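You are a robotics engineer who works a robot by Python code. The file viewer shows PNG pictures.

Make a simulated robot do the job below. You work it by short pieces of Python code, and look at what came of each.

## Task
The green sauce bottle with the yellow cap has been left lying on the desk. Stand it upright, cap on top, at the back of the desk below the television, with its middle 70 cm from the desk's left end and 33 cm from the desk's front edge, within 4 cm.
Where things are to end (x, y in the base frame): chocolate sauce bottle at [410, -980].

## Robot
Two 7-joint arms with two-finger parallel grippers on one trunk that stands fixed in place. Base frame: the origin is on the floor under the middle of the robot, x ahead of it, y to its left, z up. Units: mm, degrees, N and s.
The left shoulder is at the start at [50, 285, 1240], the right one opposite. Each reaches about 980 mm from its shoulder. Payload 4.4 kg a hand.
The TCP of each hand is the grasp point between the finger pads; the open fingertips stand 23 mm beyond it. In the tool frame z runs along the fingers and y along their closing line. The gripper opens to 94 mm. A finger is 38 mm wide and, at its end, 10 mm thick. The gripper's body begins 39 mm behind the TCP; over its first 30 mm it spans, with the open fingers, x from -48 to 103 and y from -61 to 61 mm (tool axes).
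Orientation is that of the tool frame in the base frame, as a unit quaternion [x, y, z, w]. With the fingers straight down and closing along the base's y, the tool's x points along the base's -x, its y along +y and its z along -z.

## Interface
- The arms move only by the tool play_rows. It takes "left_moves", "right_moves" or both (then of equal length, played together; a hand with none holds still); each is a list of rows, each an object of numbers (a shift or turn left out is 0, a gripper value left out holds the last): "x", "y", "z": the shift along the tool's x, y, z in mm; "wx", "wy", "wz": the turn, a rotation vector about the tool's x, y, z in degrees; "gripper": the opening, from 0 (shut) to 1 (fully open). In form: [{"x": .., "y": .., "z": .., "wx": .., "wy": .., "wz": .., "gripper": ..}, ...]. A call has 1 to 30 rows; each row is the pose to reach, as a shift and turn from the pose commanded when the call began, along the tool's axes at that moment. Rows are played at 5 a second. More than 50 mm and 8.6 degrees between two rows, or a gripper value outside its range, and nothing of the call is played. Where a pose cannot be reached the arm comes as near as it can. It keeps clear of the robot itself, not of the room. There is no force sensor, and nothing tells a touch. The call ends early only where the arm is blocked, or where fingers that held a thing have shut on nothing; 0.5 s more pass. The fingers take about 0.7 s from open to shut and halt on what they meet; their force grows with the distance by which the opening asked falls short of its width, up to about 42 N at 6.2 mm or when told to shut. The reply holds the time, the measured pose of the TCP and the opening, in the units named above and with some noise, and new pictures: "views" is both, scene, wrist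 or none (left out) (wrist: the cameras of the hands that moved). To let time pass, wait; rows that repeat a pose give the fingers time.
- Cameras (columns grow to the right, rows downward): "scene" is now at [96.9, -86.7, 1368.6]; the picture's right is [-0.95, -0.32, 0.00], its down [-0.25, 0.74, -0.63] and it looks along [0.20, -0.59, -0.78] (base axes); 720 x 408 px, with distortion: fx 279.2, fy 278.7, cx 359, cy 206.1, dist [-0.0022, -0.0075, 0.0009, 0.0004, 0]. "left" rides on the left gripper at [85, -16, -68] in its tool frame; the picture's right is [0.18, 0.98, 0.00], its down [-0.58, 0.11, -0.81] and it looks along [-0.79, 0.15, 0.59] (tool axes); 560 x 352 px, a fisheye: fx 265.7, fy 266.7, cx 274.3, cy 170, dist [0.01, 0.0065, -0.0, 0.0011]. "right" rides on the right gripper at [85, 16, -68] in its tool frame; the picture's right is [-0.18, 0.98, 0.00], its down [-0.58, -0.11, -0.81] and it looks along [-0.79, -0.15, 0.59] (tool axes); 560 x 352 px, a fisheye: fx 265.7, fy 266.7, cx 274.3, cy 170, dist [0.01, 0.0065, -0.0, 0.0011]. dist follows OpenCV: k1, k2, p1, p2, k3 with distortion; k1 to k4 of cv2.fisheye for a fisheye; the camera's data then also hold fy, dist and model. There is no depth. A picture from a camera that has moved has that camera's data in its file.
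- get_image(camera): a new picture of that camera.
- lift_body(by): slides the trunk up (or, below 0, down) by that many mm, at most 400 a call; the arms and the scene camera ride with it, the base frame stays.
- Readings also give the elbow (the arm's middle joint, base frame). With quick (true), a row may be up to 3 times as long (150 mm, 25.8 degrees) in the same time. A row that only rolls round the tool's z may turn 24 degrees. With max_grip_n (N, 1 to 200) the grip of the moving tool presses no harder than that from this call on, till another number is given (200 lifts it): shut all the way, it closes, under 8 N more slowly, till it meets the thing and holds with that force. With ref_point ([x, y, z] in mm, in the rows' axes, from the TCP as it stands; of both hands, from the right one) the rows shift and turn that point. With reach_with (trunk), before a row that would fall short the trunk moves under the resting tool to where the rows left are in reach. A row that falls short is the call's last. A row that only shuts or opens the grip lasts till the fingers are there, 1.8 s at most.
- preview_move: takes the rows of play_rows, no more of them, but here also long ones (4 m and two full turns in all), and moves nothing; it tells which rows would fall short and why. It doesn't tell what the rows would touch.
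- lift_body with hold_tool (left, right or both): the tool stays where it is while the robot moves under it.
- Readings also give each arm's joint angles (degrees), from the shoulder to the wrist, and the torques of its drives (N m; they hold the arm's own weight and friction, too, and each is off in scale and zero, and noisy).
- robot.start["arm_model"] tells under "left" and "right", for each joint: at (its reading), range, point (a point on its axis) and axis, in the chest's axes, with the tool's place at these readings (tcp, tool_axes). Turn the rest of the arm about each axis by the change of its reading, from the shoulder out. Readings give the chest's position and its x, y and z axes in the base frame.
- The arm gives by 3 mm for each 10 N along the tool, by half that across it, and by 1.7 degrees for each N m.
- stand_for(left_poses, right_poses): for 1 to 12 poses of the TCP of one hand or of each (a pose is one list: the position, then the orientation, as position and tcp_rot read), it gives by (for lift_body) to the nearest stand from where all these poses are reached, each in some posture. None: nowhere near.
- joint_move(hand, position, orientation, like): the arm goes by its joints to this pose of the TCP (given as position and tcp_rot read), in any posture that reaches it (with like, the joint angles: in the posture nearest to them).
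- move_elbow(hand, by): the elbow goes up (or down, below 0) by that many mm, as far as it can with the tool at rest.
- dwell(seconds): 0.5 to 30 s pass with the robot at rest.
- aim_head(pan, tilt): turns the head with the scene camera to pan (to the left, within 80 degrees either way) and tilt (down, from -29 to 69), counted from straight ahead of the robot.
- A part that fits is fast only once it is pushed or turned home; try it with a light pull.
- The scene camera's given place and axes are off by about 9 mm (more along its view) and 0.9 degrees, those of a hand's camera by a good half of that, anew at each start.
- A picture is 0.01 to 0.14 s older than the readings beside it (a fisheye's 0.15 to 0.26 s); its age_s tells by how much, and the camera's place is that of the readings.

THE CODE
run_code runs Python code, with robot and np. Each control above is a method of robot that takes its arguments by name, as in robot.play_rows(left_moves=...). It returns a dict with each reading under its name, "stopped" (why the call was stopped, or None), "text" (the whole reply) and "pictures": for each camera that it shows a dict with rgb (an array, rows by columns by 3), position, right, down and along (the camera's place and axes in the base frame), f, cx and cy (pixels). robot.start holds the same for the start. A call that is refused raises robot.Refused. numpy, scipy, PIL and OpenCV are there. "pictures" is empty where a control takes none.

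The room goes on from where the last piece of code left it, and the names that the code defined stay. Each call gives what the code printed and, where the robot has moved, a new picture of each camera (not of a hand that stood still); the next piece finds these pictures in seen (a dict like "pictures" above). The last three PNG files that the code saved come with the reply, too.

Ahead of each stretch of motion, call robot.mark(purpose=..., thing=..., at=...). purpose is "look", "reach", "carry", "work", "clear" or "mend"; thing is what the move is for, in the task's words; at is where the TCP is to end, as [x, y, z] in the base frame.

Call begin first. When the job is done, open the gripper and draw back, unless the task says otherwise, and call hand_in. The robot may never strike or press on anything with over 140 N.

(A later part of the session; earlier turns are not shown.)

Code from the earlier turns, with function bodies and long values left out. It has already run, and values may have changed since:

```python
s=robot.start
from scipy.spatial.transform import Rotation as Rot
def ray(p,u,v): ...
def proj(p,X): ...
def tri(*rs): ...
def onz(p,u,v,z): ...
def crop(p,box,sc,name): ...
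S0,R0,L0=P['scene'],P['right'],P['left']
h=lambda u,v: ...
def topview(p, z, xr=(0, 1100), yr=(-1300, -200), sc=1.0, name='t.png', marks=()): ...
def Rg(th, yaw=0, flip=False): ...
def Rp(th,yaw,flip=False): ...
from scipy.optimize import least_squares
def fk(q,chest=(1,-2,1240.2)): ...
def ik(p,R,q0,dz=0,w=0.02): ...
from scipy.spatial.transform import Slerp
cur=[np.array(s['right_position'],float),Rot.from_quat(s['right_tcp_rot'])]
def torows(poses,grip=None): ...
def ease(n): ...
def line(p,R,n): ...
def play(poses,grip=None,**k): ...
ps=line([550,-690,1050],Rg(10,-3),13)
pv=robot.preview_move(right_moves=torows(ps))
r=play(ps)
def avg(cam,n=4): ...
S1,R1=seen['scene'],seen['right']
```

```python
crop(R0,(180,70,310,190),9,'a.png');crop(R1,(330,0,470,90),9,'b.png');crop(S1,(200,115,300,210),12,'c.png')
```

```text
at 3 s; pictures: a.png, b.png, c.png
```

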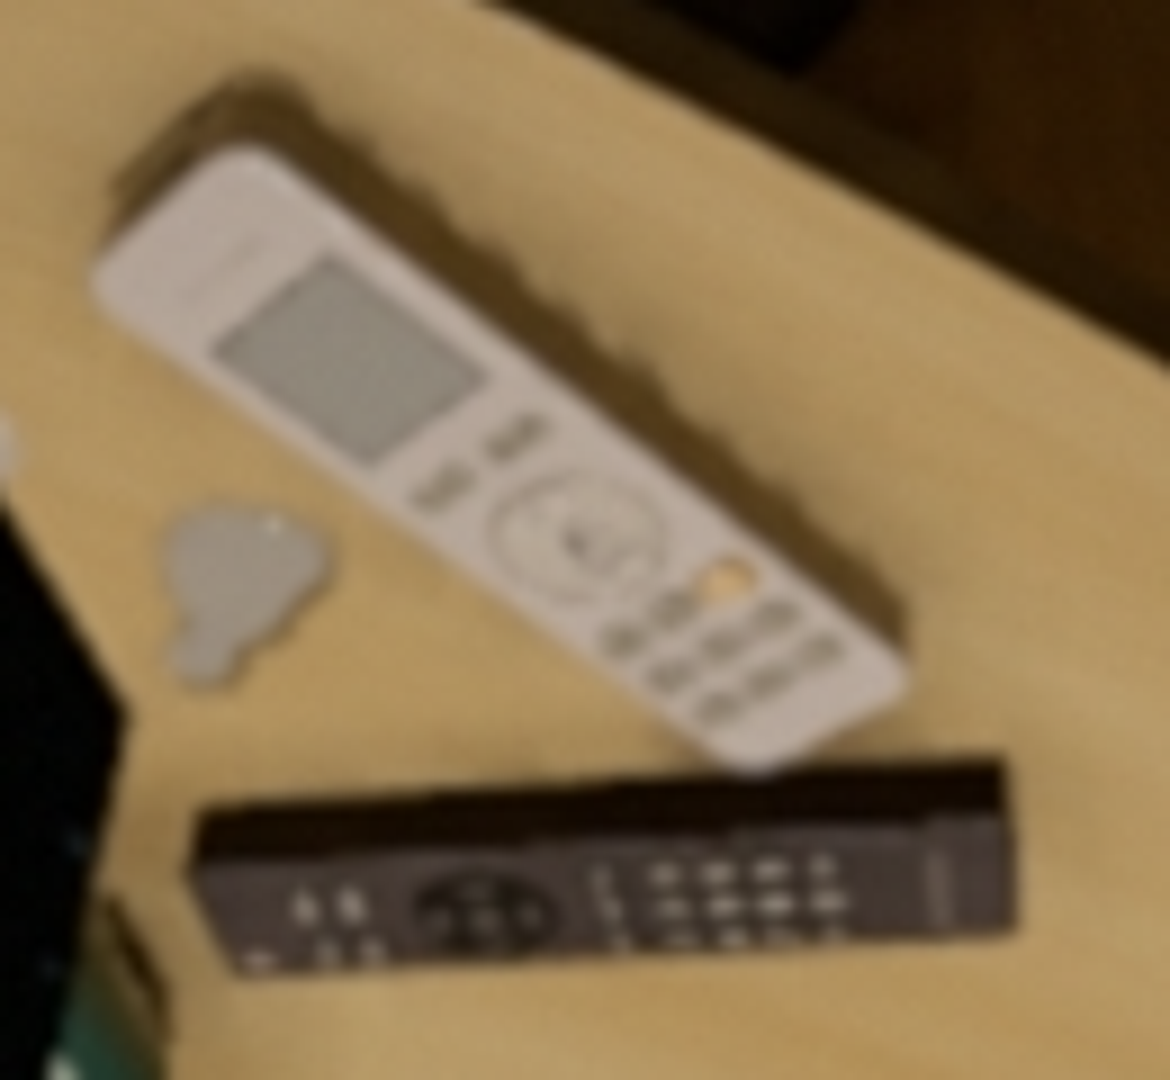

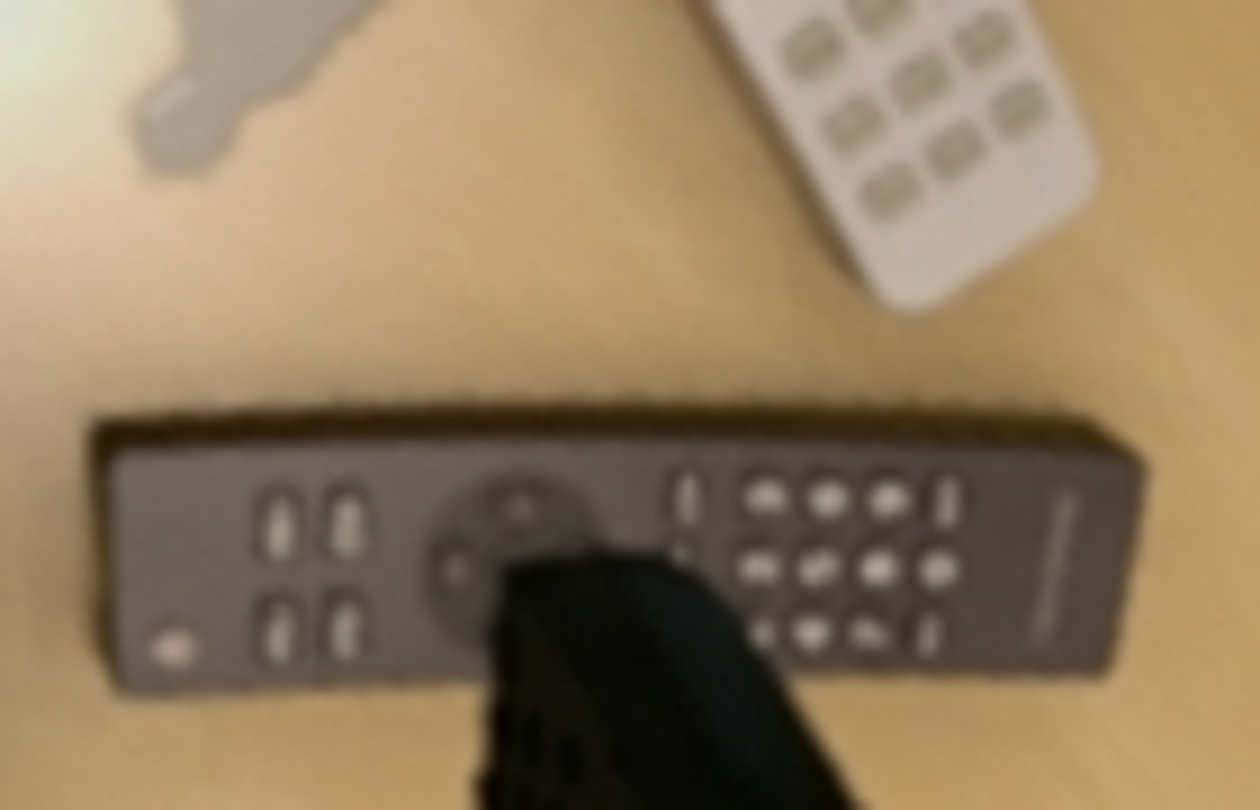

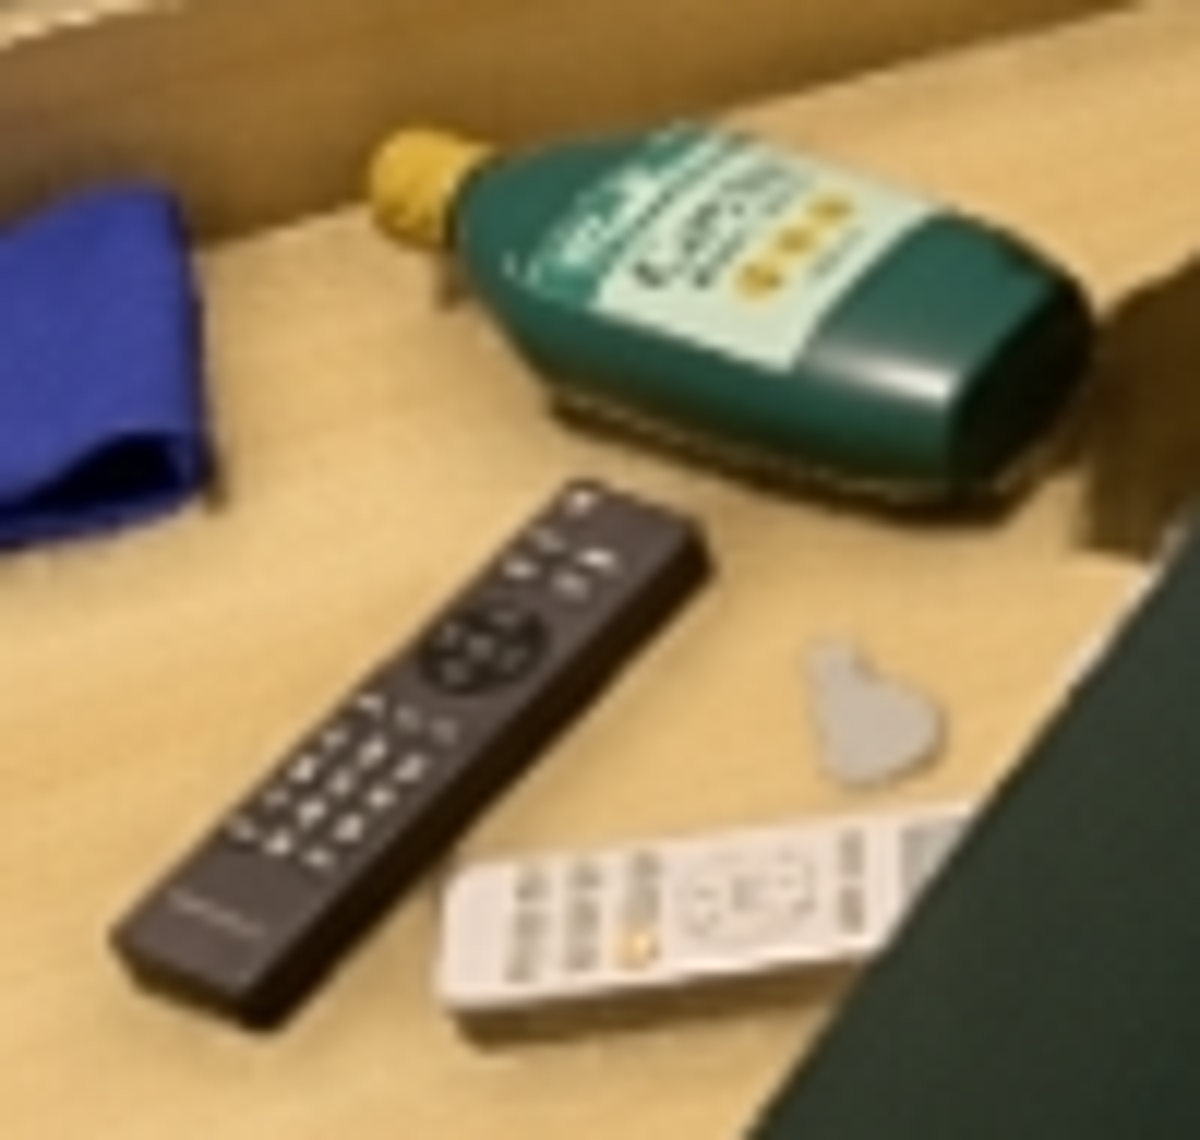

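```python
def C(x0,y0,sc): return lambda u,v:(x0+u/sc-.5,y0+v/sc-.5)
a=C(180,70,9);b=C(330,0,9);c=C(200,115,12);d=C(220,0,6);e=C(210,0,7)
views={'R0':R0,'R1':R1,'S1':S1}
obs={
'power':dict(R0=a(260,959),R1=b(173,648),S1=c(580,499)),
'b1':dict(R0=a(306,905),R1=b(281,533),S1=c(598,560)),
'b2':dict(R0=a(372,948),R1=b(345,631),S1=c(521,567)),
'k0':dict(R0=a(828,901),R1=b(938,569),S1=c(280,842)),
'k8':dict(R0=a(777,902),R1=b(878,568),S1=c(311,810)),
'logo':dict(R0=a(938,886),R1=b(1055,570),S1=c(215,916)),
'w1':dict(R0=a(717,706),R1=b(889,192)),
'w3':dict(R0=a(819,650),R1=b(1019,108)),
'w7':dict(R0=a(626,636),R1=b(812,48)),
'worange':dict(R0=a(727,582),S1=c(638,943)),
'spill':dict(R0=a(203,658),R1=b(186,126),S1=c(831,664)),
'corner':dict(R0=h(764,311),R1=(528.5,66),S1=h(334,501)),
'o1':dict(R1=d(489,436),S1=c(762,281)),
'o2':dict(R1=d(410,445),S1=c(794,243)),
'o3':dict(R1=d(332,453),S1=c(834,211)),
'l1':dict(R1=d(581,317),S1=c(792,372)),
'l2':dict(R1=d(606,580),S1=c(588,309)),
'l3':dict(R1=d(212,361),S1=c(940,209)),
}
def corr(p,x):
    q=dict(p);B=np.stack([p['right'],p['down'],p['along']],1)
    q['position']=p['position']+B@x[:3];B2=B@Rot.from_rotvec(x[3:],degrees=True).as_matrix()
    q['right'],q['down'],q['along']=B2.T;return q
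T1=(np.array(r['right_position']),Rot.from_quat(r['right_tcp_rot']))
known=[('S1',T1[0]+T1[1].apply([0,57,23]),e(340,592)),('S1',T1[0]+T1[1].apply([0,-47,23]),e(490,469))]
def ba():
    names=list(obs);X0=np.array([tri(*[ray(views[v],*uv) for v,uv in obs[n].items()])[0] for n in names])
    def f(x):
        V={k:corr(p,x[:6] if k[0]=='R' else x[6:12]) for k,p in views.items()};X=x[12:].reshape(-1,3);o=[]
        for n,Xi in zip(names,X):
            for v,uv in obs[n].items(): o+=list((proj(V[v],Xi)[0]-uv)/(.4 if n!='corner' else 1))
        for v,Xi,uv in known: o+=list((proj(V[v],Xi)[0]-uv)/1.2)
        return np.r_[o,x[:3]/3.5,x[3:6]/.35,x[6:9]/6,x[9:12]/.6]
    z=least_squares(f,np.r_[np.zeros(12),X0.ravel()]);sd=np.sqrt(np.diag(np.linalg.inv(z.jac.T@z.jac)))
    print('cost',z.cost,len(z.fun),'R',z.x[:6].round(2).tolist(),'S',z.x[6:12].round(2).tolist())
    for i,n in enumerate(names): print(n,z.x[12+3*i:15+3*i],sd[12+3*i:15+3*i])
    return z.x[:6],z.x[6:12],dict(zip(names,z.x[12:].reshape(-1,3)))
xR,xS,PT=ba()
for v,X,uv in known: print(proj(corr(S1,xS),X),uv)
```

```text
cost 20.49785391112946 104 R [-1.4, 5.25, 6.09, -0.55, -0.26, -0.16] S [1.06, 4.83, -19.34, -0.08, 0.41, 0.29]
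power [ 650.9 -615.6  774. ] [2.7 2.8 2.7]
b1 [ 633.3 -596.4  773.8] [2.7 2.8 2.6]
b2 [ 651.5 -587.1  774.1] [2.7 2.8 2.6]
k0 [ 650.5 -480.2  775.1] [2.9 2.9 2.7]
k8 [ 649.7 -491.7  774.7] [2.9 2.9 2.7]
logo [ 652.7 -455.7  773. ] [2.9 3.  2.7]
w1 [ 585.7 -490.1  771.5] [2.9 2.9 2.6]
w3 [ 572.2 -466.6  772. ] [2.9 2.9 2.5]
w7 [ 562.2 -503.1  771.1] [2.9 2.8 2.5]
worange [ 547.9 -479.2  775. ] [4.  3.1 3.7]
spill [ 571.2 -600.1  752.1] [2.7 2.8 2.5]
corner [ 669.  -253.1  756.2] [3.9 3.5 3.9]
o1 [ 627.5 -683.2  802.9] [2.7 2.7 3. ]
o2 [ 626.2 -700.5  803.3] [2.7 2.7 3.1]
o3 [ 624.8 -717.8  802.3] [2.7 2.7 3.2]
l1 [ 606.2 -658.7  795.7] [2.7 2.7 2.8]
l2 [ 671.2 -662.9  797.6] [2.8 2.8 3.1]
l3 [ 601.1 -739.3  793.5] [2.7 2.7 3.2]
[[256.8  83.9]] (258.07142857142856, 84.07142857142857)
[[278.9  65.9]] (279.5, 66.5)
at 3 s; pictures: none, as the robot has not moved
```

```python
R1c,R0c,S1c,S0c=corr(R1,xR),corr(R0,xR),corr(S1,xS),corr(S0,xS)
topview(R1c,776.5,xr=(520,800),yr=(-800,-600),sc=4,name='a.png')
topview(R1c,750,xr=(400,1000),yr=(-1100,-400),sc=1.5,name='b.png',marks=[(410,-980)])
crop(S0,(255,50,335,190),9,'c.png')
```

```text
at 3 s; pictures: a.png, b.png, c.png
```

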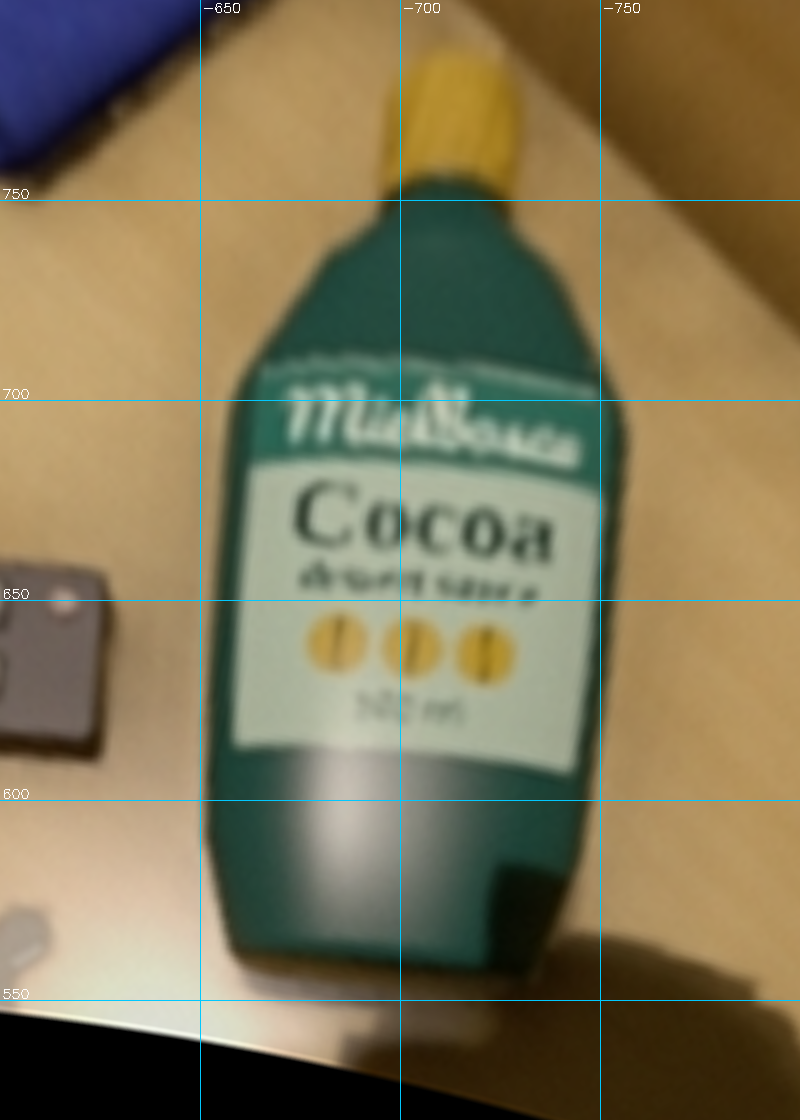

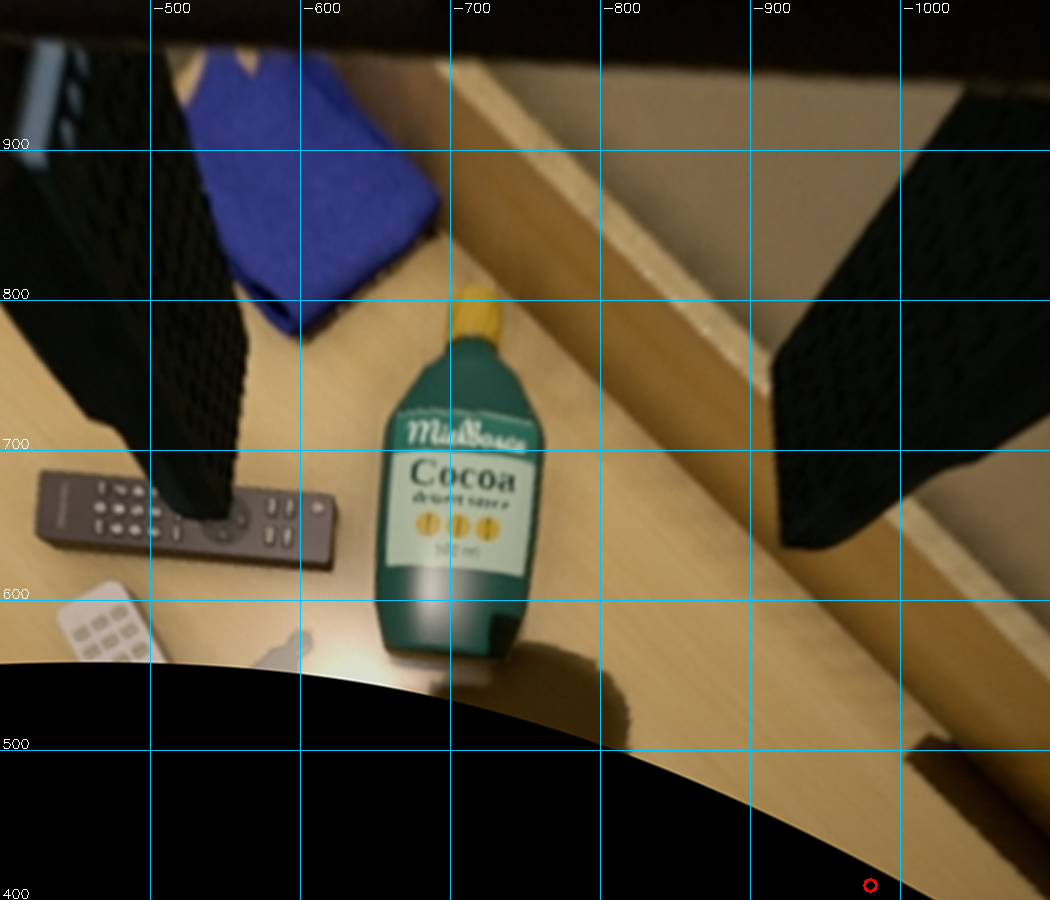

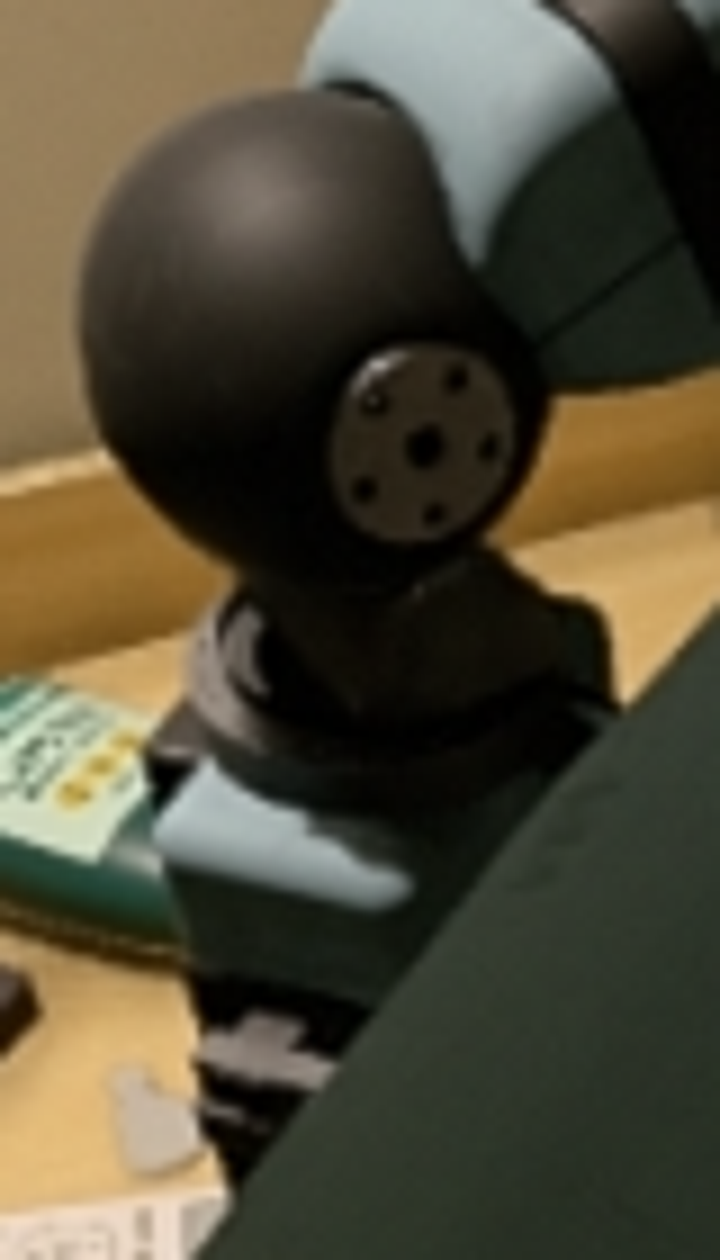

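```python
topview(L0,800,xr=(200,1100),yr=(-400,700),sc=.8,name='a.png',marks=[(441,283),(647,-20)])
topview(R0c,800,xr=(200,1100),yr=(-400,700),sc=.8,name='b.png',marks=[(441,283),(647,-20)])
im=np.clip((R0['rgb']/255.)**.55*255,0,255).astype(np.uint8);crop(im,(380,0,560,352),4,'c.png')
```

```text
at 3 s; pictures: a.png, b.png, c.png
```

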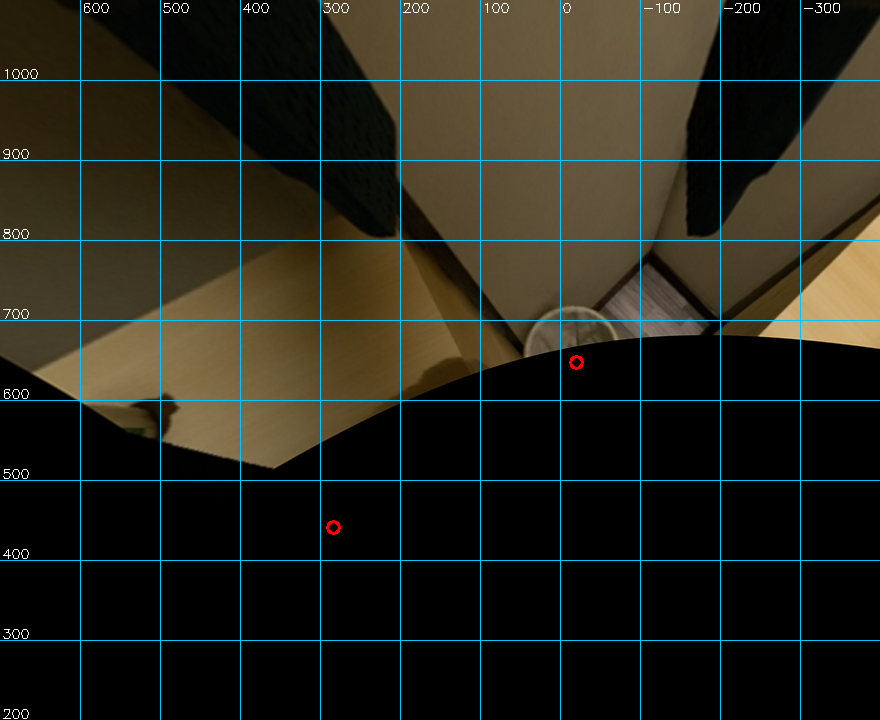

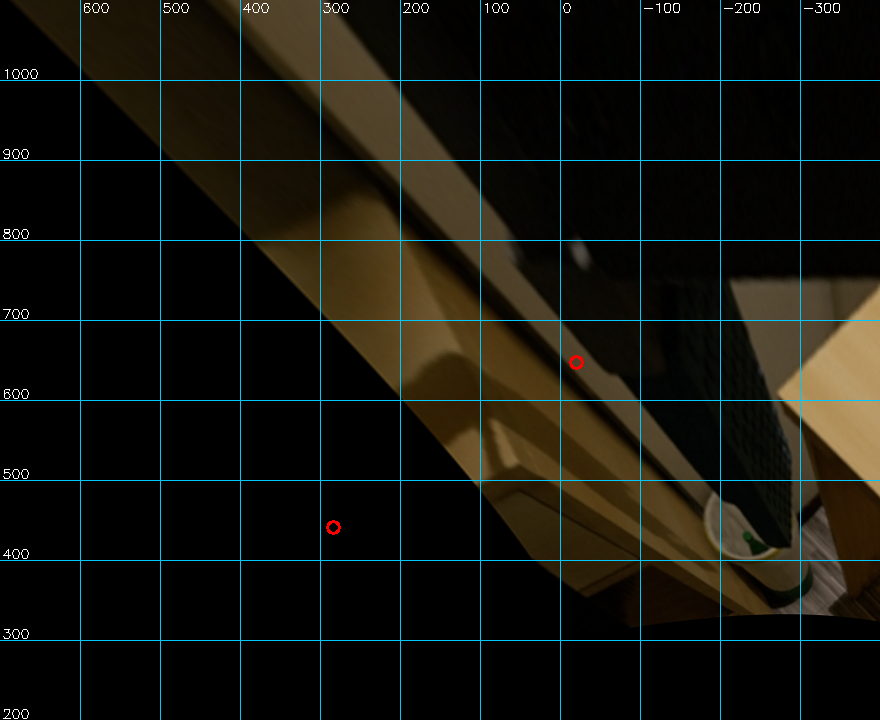

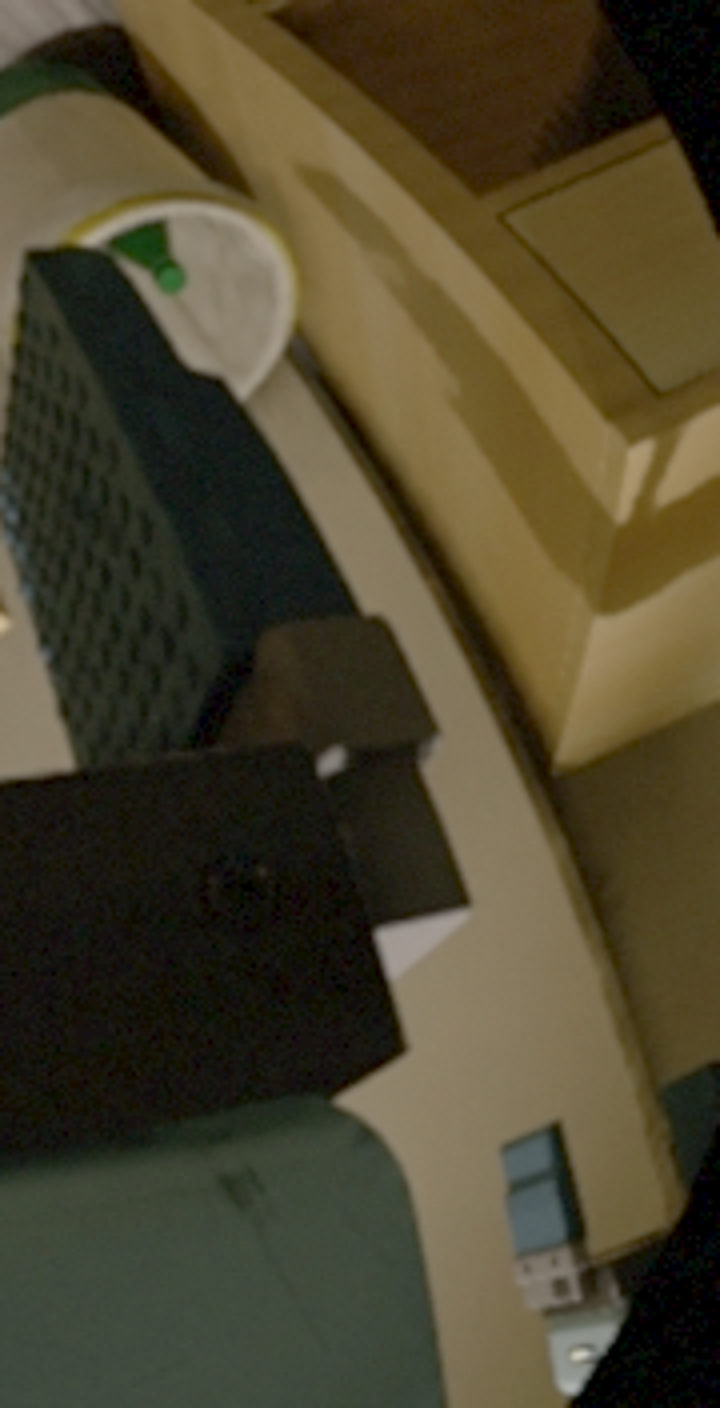

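```python
robot.mark(purpose='look',thing='cabinet under the left arm',at=[550,-690,1050])
r2=robot.aim_head(pan=10,tilt=42);S2=r2['pictures']['scene']
crop(S2,(0,0,720,408),2,'a.png');print({a:b for a,b in S2.items() if a!='rgb'})
```

```text
{'position': array([ 168.1,   17.5, 1384.9]), 'right': array([ 0.2, -1. ,  0. ]), 'down': array([-0.7, -0.1, -0.7]), 'along': array([ 0.7,  0.1, -0.7]), 'f': 279.2, 'cx': 359.0, 'cy': 206.1, 'fy': 278.7, 'dist': array([-0., -0.,  0.,  0.,  0.]), 'model': 'radial', 'age_s': 0.101}
at 5 s; pictures: scene, a.png
```

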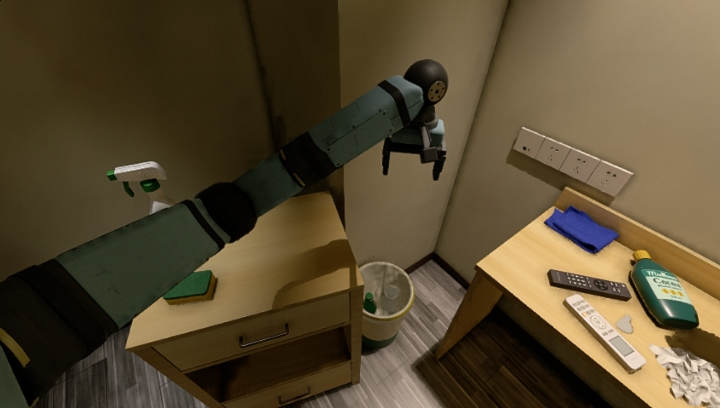

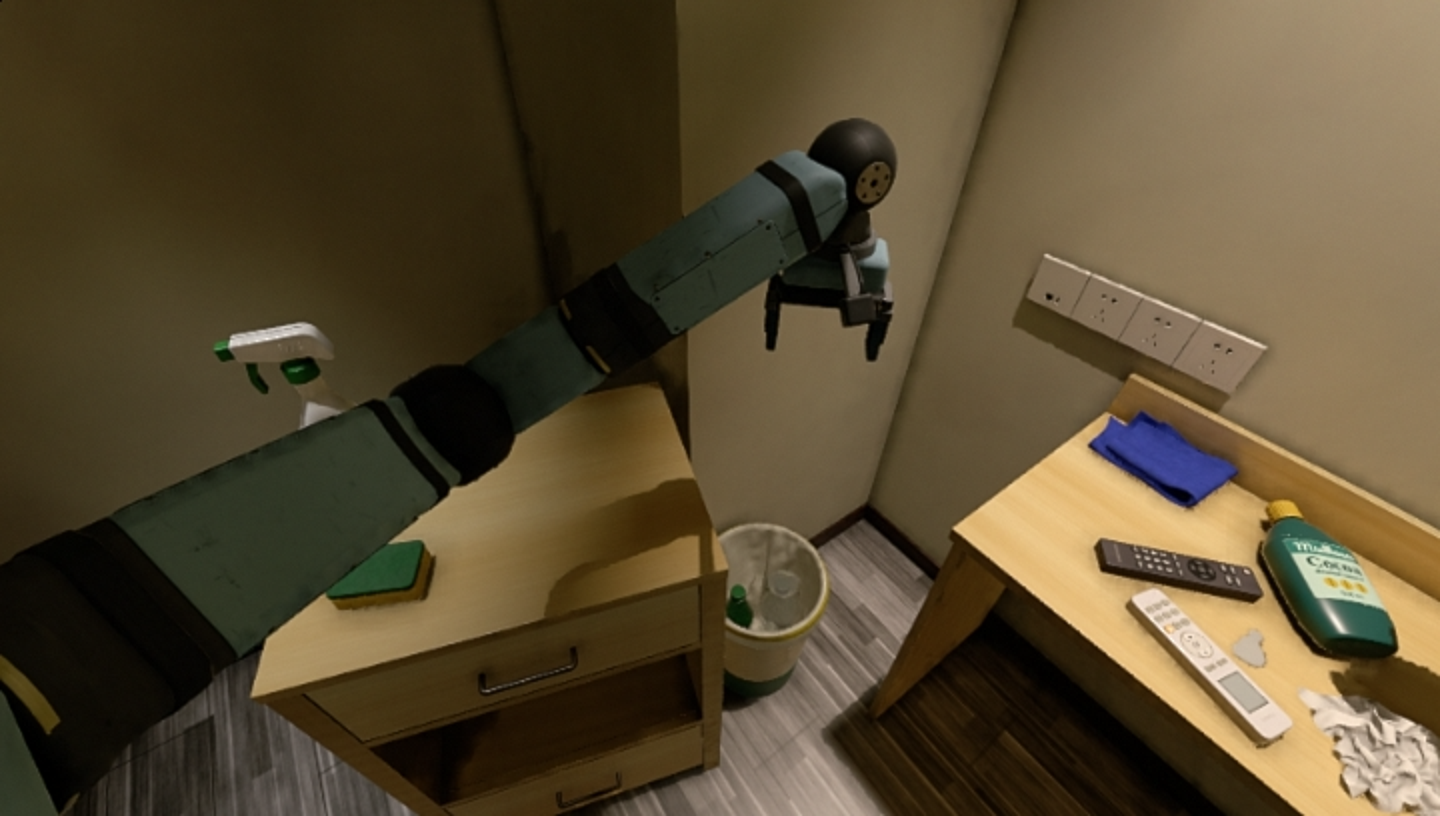

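```python
S2c=corr(S2,xS);g=C(380,0,4)
print('cab front corner',tri(ray(S2c,*h(727,567)),ray(R0c,*g(630,445))))
print('cab back corner',tri(ray(S2c,*h(657,382)),ray(R0c,*g(555,772))))
for uv in ((727,567),(252,697),(657,382)): print('cab',onz(S2c,*h(*uv),790))
for uv in ((425,541),(415,588),(327,596)): print('sponge',onz(S2c,*h(*uv),820))
for z in (1000,1030,1060): print('spray',onz(S2c,*h(300,325),z))
print('spray base',onz(L0,*h(1105,130),790))
print('board corner',tri(ray(S2c,*h(1134,373)),ray(S0c,*h(289,258)),ray(L0,*h(49,285))))
crop(S2,(610,225,720,340),9,'a.png');crop(R1,(190,110,400,215),6,'b.png');crop(S2,(370,50,460,190),8,'c.png')
```

```text
cab front corner (array([530.5,  65.9, 790.7]), [1.3, 1.3])
cab back corner (array([866.9, 237.9, 796.1]), [1.2, 1.2])
cab [532.3  65.8 790. ]
cab [297.1 528.3 790. ]
cab [872.4 240.4 790. ]
sponge [488.2 433.5 820. ]
sponge [427.4 409.7 820. ]
sponge [401.4 502.5 820. ]
spray [ 660.   642.7 1000. ]
spray [ 621.3  594.8 1030. ]
spray [ 582.5  547.  1060. ]
spray base [579.  545.2 790. ]
board corner (array([ 984.1, -558. ,  831.9]), [12.7, 10.9, 1.8])
at 5 s; pictures: a.png, b.png, c.png
```

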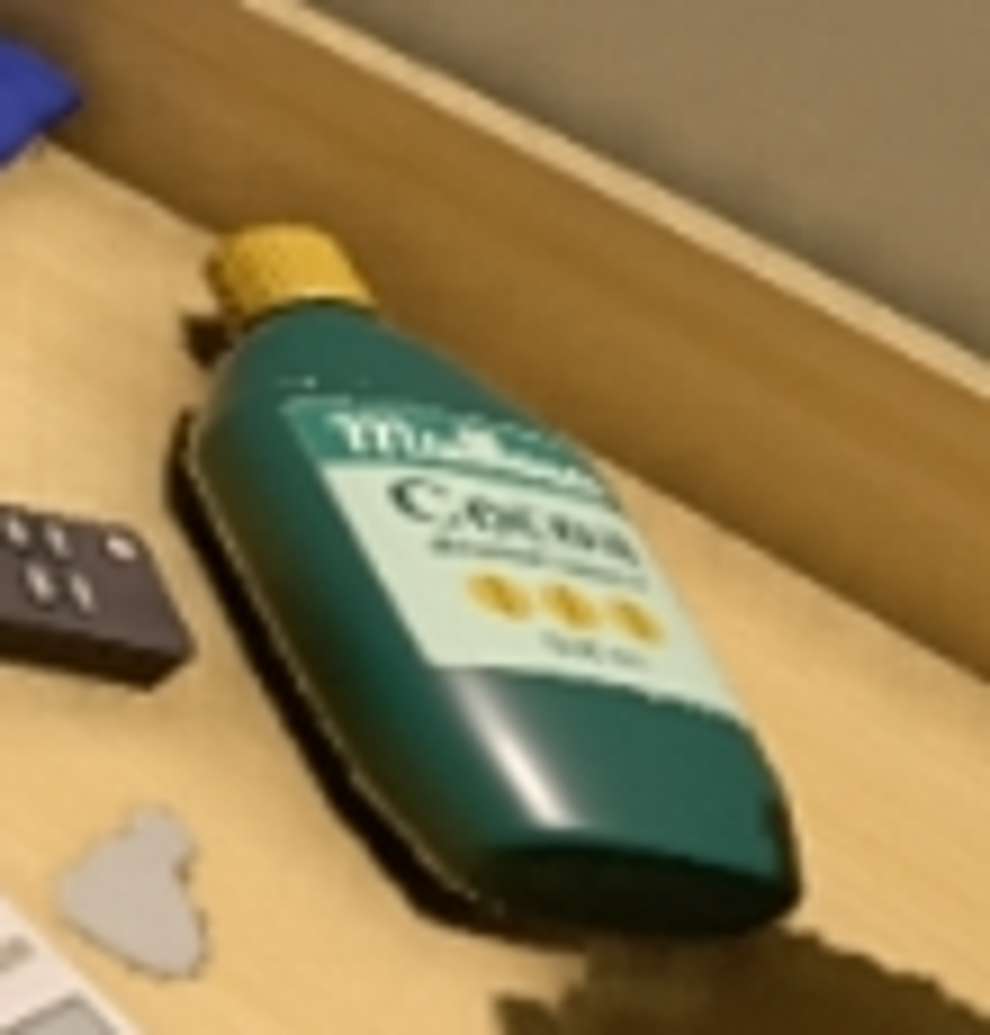

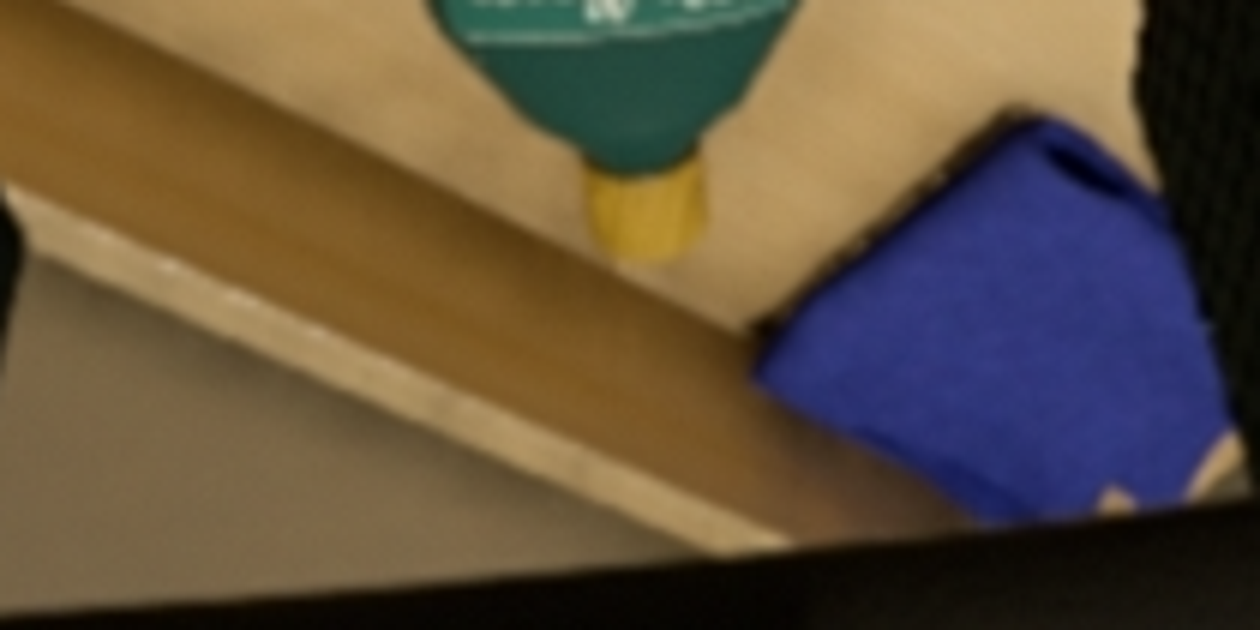

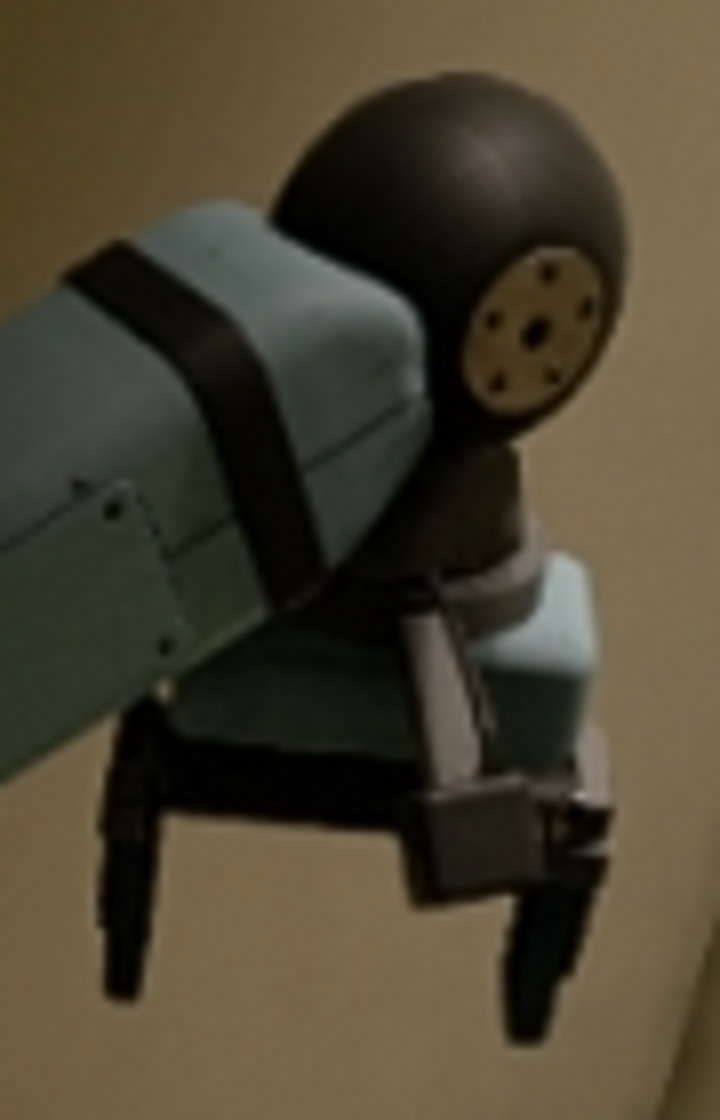

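```python
k=C(610,225,9);views['S2']=S2
for n,uv in dict(power=k(120,547),o1=k(499,595),o2=k(569,609),o3=k(637,623),l1=k(430,667),l2=k(320,463),spill=k(156,828),corner=h(952,528),worange=h(1176,637)).items(): obs[n]['S2']=uv
m=C(370,50,8);TL=(np.array(r['left_position']),Rot.from_quat(r['left_tcp_rot']))
known+=[('S2',TL[0]+TL[1].apply([13,51,23]),m(121,1000)),('S2',TL[0]+TL[1].apply([13,-51,23]),m(526,1043))]
xR,xS,PT=ba()
R1c,R0c,S1c,S0c,S2c=corr(R1,xR),corr(R0,xR),corr(S1,xS),corr(S0,xS),corr(S2,xS)
j=C(190,110,6)
print('cap centre',tri(ray(R1c,*j(646,196)),ray(S1c,*c(437,190)),ray(S2c,*k(291,288))))
print('foot centre',tri(ray(S1c,*c(1020,400)),ray(S2c,*k(640,890))))
B=np.array([onz(R1c,*j(*uv),750) for uv in ((75,0),(400,160),(750,333))]);print(B)
for z in (825,830,835): print(z,[onz(R1c,*j(*uv),z)[:2]@[.717,-.697] for uv in ((10,187),(400,366),(790,541),(30,251),(400,413),(715,555))])
print(B[:,:2]@[.717,-.697])
print('wall foot',[onz(S2c,*h(*uv),0)[:2]@[.717,-.697] for uv in ((863,519),(933,579))])
T0=(np.array(s['right_position']),Rot.from_quat(s['right_tcp_rot']))
def intool(p,T,uv,ax,val):
    o,dd=ray(p,*uv);o=T[1].inv().apply(o-T[0]);dd=T[1].inv().apply(dd);return o+dd*(val-o[ax])/dd[ax]
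n_=C(255,50,9)
print('back lump',intool(S0c,T0,n_(143,755),0,-48),intool(S0c,T0,n_(165,810),0,-48),intool(S0c,T0,n_(188,703),0,-48))
print('blue',intool(S0c,T0,n_(155,835),1,56),intool(S0c,T0,n_(190,965),1,56),intool(S0c,T0,n_(415,895),1,56))
for uv in ((160,250),(195,330),(330,320),(203,385),(305,385),(215,455),(232,460),(325,455),(294,590),(386,588)): print(uv,intool(S1c,T1,e(*uv),1,58))
for uv in ((492,284),(460,215),(520,235),(485,175)): print('cam',uv,intool(S1c,T1,e(*uv),1,31))
```

```text
cost 49.69572905515384 126 R [2.75, 2.25, 4.46, -0.55, -0.2, -0.2] S [4.9, -0.16, -33.47, -0.59, 0.55, -0.21]
power [ 648.8 -610.4  772.5] [1.8 2.  2.2]
b1 [ 630.9 -591.4  772.6] [1.9 2.  2.2]
b2 [ 649.2 -582.   773. ] [1.9 2.  2.2]
k0 [ 648.1 -475.   773.8] [2.  2.  2.2]
k8 [ 647.3 -486.5  773.4] [2.  2.  2.2]
logo [ 650.4 -450.4  771.7] [2.1 2.  2.3]
w1 [ 583.3 -484.9  770.2] [2.  2.  2.2]
w3 [ 569.8 -461.5  770.7] [2.  2.  2.2]
w7 [ 559.8 -497.9  769.8] [2.  2.  2.2]
worange [ 531.4 -469.6  786.7] [2.  2.2 2.7]
spill [ 569.1 -595.   751.1] [1.7 1.9 2.1]
corner [ 667.9 -246.   753.2] [3.  2.1 3.3]
o1 [ 624.5 -678.1  803.6] [1.8 1.9 2.2]
o2 [ 623.2 -695.3  803.9] [1.8 1.9 2.2]
o3 [ 621.7 -712.5  803.3] [1.8 1.9 2.3]
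l1 [ 603.4 -653.7  796.2] [1.8 1.9 2.1]
l2 [ 668.1 -657.8  798.1] [1.9 2.  2.3]
l3 [ 598.1 -734.   794.4] [1.9 2.  3.1]
cap centre (array([ 755.7, -706.9,  780.5]), [0.8, 0.5, 1.2])
foot centre (array([ 539.4, -666.2,  797.9]), [3.0, 3.0])
[[ 676.2 -855.3  750. ]
 [ 752.2 -779.5  750. ]
 [ 843.  -686.6  750. ]]
825 [np.float64(1088.5862419466207), np.float64(1090.1338839975874), np.float64(1091.3804775488197), np.float64(1106.2173522708115), np.float64(1106.1822219894796), np.float64(1108.9531731479908)]
830 [np.float64(1084.0576260037867), np.float64(1085.5798673257164), np.float64(1086.806001116893), np.float64(1101.3993651160154), np.float64(1101.3648114116486), np.float64(1104.0902842378098)]
835 [np.float64(1079.529010060953), np.float64(1081.025850653845), np.float64(1082.2315246849662), np.float64(1096.5813779612192), np.float64(1096.5474008338178), np.float64(1099.2273953276288)]
[1080.9 1082.7 1083. ]
wall foot [np.float64(1088.561337925033), np.float64(1094.8560570458835)]
back lump [-48.    8.5 -74.9] [-48.    6.8 -60.4] [-48.   -9.  -74.9]
blue [ -11.4   56.  -101.5] [-12.1  56.  -71.8] [  37.8   56.  -102. ]
(160, 250) [-10.   58.  -91.4]
(195, 330) [-10.   58.  -67.2]
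(330, 320) [ 48.2  58.  -68.8]
(203, 385) [-17.1  58.  -49.9]
(305, 385) [ 27.1  58.  -49.3]
(215, 455) [-25.8  58.  -26.7]
(232, 460) [-19.   58.  -24.9]
(325, 455) [ 23.4  58.  -26.6]
(294, 590) [-17.   58.   21.6]
(386, 588) [26.3 58.  19.7]
cam (492, 284) [ 94.1  31.  -68.6]
cam (460, 215) [ 90.6  31.  -88.6]
cam (520, 235) [110.9  31.  -82.2]
cam (485, 175) [104.9  31.  -99.1]
at 5 s; pictures: none, as the robot has not moved
```

```python
del obs['worange']['S2']
def box(x0,x1,y0,y1,z0,z1,n=7):
    return np.stack(np.meshgrid(np.linspace(x0,x1,n),np.linspace(y0,y1,n),np.linspace(z0,z1,n)),-1).reshape(-1,3)
def hand(gap):
    hg=gap/2;Bc=np.array([[-.18,.98,0],[-.58,-.11,-.81],[-.79,-.15,.59]])
    u=np.random.RandomState(0).randn(400,3);u/=np.linalg.norm(u,axis=1)[:,None]
    return dict(fing=np.vstack([box(-19,19,sg*hg,sg*(hg+10),0,23) for sg in(1,-1)]+[box(-19,19,sg*hg,sg*(hg+13),-25,2) for sg in(1,-1)]+[box(-23,23,sg*hg,sg*(hg+14),-55,-25) for sg in(1,-1)]),
      body=np.vstack([box(-23,23,-54,54,-65,-39),box(-28,28,-58,58,-98,-62),box(-48,-20,-20,12,-80,-55),u*44+[0,0,-162]]),
      cam=box(-15,15,-15,15,-28,0)@Bc+[85,16,-68])
YAW=-4.7;ax=np.array([np.cos(np.radians(YAW)),np.sin(np.radians(YAW)),0]);ay=np.array([-ax[1],ax[0],0]);ez=np.array([0,0,1.])
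nW=np.array([.717,-.697,0])
prof=np.array([(-201,38,21),(-171,46.5,26),(-66,49,27.5),(-30,30,21),(-20,18,17),(-14,16,16)])
ss=np.linspace(-201,-14,95);tt=np.linspace(0,2*np.pi,80)
sp=lambda v:np.sign(v)*np.abs(v)**(2/3)
BOT=np.vstack([np.stack([np.full(80,s_),np.interp(s_,prof[:,0],prof[:,1])*sp(np.cos(tt)),np.interp(s_,prof[:,0],prof[:,2])*sp(np.sin(tt))],1) for s_ in ss])
from scipy.spatial import cKDTree
def Rgr(th,ph): return Rot.from_rotvec(-ax*ph,degrees=True)*Rg(th,YAW)
cap=np.array([757,-709,778.5]);tree=cKDTree(BOT@np.stack([ax,ay,ez])+cap)
def clear(p,R,gap,board=48.5):
    o={}
    for nme,Q in hand(gap).items():
        W=R.apply(Q)+p;dn=board-(W-cap)@nW;dzb=W[:,2]-833
        db=np.where(dzb>0,np.hypot(np.maximum(dn,0),dzb),dn)
        o[nme]=np.array([min(db.min(),(dn+17).min()),W[:,2].min()-750,tree.query(W)[0].min()])
    return o
for th in (0,-6,-10,-14):
  for ph in (0,8,15):
    R=Rgr(th,ph);p=cap-R.apply([2,0,9]);w=p-R.apply([0,0,162])
    print(th,ph,clear(p,R,48),[round(np.linalg.norm(w-[51,-287,1240+dz])) for dz in (-150,-180,-250)])
```

```text
0 0 {'fing': array([ 5. , 14.5,  6.2]), 'body': array([-5.1, 76.5, 28.6]), 'cam': array([113.1,  93.4,  37.8])} [836, 832, 825]
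0 8 {'fing': array([8.3, 9.9, 6. ]), 'body': array([ 0.5, 68.5, 28. ]), 'cam': array([120.4,  88.2,  35.8])} [826, 822, 815]
0 15 {'fing': array([9.1, 6.2, 5.7]), 'body': array([ 7. , 60.9, 26.6]), 'cam': array([126.4,  82.8,  33.2])} [819, 814, 807]
-6 0 {'fing': array([ 7.9, 12.8,  5.8]), 'body': array([-1.2, 74. , 25. ]), 'cam': array([117.5,  83.1,  27.7])} [821, 816, 809]
-6 8 {'fing': array([8.8, 8.2, 5.5]), 'body': array([ 4.6, 66.1, 24.3]), 'cam': array([124.3,  78.7,  26. ])} [811, 806, 799]
-6 15 {'fing': array([8.4, 4.5, 5.3]), 'body': array([11.6, 58.5, 22.9]), 'cam': array([130. ,  73.4,  23.4])} [803, 798, 791]
-10 0 {'fing': array([ 9. , 11.8,  5.3]), 'body': array([ 1.6, 72.1, 22.6]), 'cam': array([120.4,  76. ,  20.7])} [810, 806, 799]
-10 8 {'fing': array([8.4, 7.2, 5. ]), 'body': array([ 7.7, 64.2, 21.7]), 'cam': array([126.8,  71.9,  19. ])} [800, 796, 789]
-10 15 {'fing': array([8.1, 3.5, 4.9]), 'body': array([14.6, 56.7, 20.2]), 'cam': array([132.2,  66.9,  16.6])} [793, 788, 780]
-14 0 {'fing': array([ 8.5, 10.8,  4.6]), 'body': array([ 4.4, 70. , 20. ]), 'cam': array([123.3,  68.6,  13.4])} [801, 796, 789]
-14 8 {'fing': array([8. , 6.2, 4.5]), 'body': array([10.7, 62.1, 19. ]), 'cam': array([129.2,  65. ,  11.9])} [791, 786, 778]
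-14 15 {'fing': array([7.9, 2.6, 4.3]), 'body': array([17.6, 54.6, 17.4]), 'cam': array([134.2,  60.1,   9.5])} [783, 778, 770]
at 5 s; pictures: none, as the robot has not moved
```

```python
TH,PH=-12,13
RG=Rgr(TH,PH);OFF=np.array([2,0,10.]);pG=cap-RG.apply(OFF);pPre=pG-RG.apply([0,0,75])
print(pG,pPre)
qn=np.array(r['right_joint angles'])
print(robot.preview_move(right_moves=torows(line(pG+[0,0,160],RG,12)))['text'])
print('same branch',ik(pG,RG,qn,-160))
aW=np.array([-.697,-.717,0])
tv=tri(ray(S1c,*e(664,205)),ray(R0c,*h(74,577)));print('tv',tv,tv[0]@nW,tv[0]@aW)
def tvdist(W):
    dd=np.stack([np.maximum(tv[0]@nW-W@nW,0),np.maximum(tv[0]@aW-W@aW,0),np.maximum(tv[0][2]-W[:,2],0)],1);return np.linalg.norm(dd,axis=1).min()
HALL=np.vstack(list(hand(94).values()))
def jpath(qa,qb,dz,show=False):
    o=[]
    for u in np.linspace(0,1,21):
        p,R,pts=fk(qa+(qb-qa)*u,np.array([1,-2,1240.2+dz]));W=R.apply(HALL)+p
        o.append([tvdist(W),1100-(W@nW).max(),W[:,2].min(),p[1]])
        if show: print(round(u,2),p,R.apply([0,0,100]),pts[3],np.array(o[-1]))
    return np.min(o,0)
for seed in ([30,35,0,50,20,-90,0],[50,50,-30,50,50,-80,0],[70,55,-60,50,70,-70,0],[90,55,-90,50,90,-70,0]):
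    q,er,el=ik(pPre,RG,np.array(seed,float),-160);print(q,round(er,1),el,jpath(qn,q,-160))
```

```text
[ 757.1 -706.7  788.4] [ 742.9 -689.   859.9]
right hand would fall short: row 8, 9, 10, 11, 12 (row 8: joint 1 at its end (1 is at the shoulder); short by 21.0 mm and 2.0 degrees; another posture of the arm reaches the last pose; with reach_with the robot looks for a place from which the rows are in reach)
same branch (array([-65. , 145.1,  -0. ,  60.8, 147. , -33.6,  -6.7]), np.float64(60.90781235030781), array([ 371.7, -527.2, 1207.8]))
tv (array([ 533.4, -891.1, 1069.9]), [0.9, 0.9]) 1003.5346317664462 267.13479663182824
[ 56.   35.5  -7.8  50.9  17.4 -93.7 -15.7] 0.0 [ 347.  -528.5  904.5] [  39.6   31.1  743.5 -917.9]
[ 61.7  46.1 -36.7  50.9  42.4 -87.7  -5.3] 0.0 [ 322.7 -581.4  952.3] [  40.2   31.1  737.4 -900.6]
[ 73.2  52.1 -66.2  51.   62.3 -79.7   0.9] 0.0 [ 314.2 -607.2 1009.1] [  42.4   31.1  721.2 -889.9]
[ 87.6  53.4 -96.8  51.   80.5 -71.    3.9] 0.0 [ 317.  -612.4 1066.5] [  46.3   31.1  680.3 -880.2]
at 5 s; pictures: scene
```

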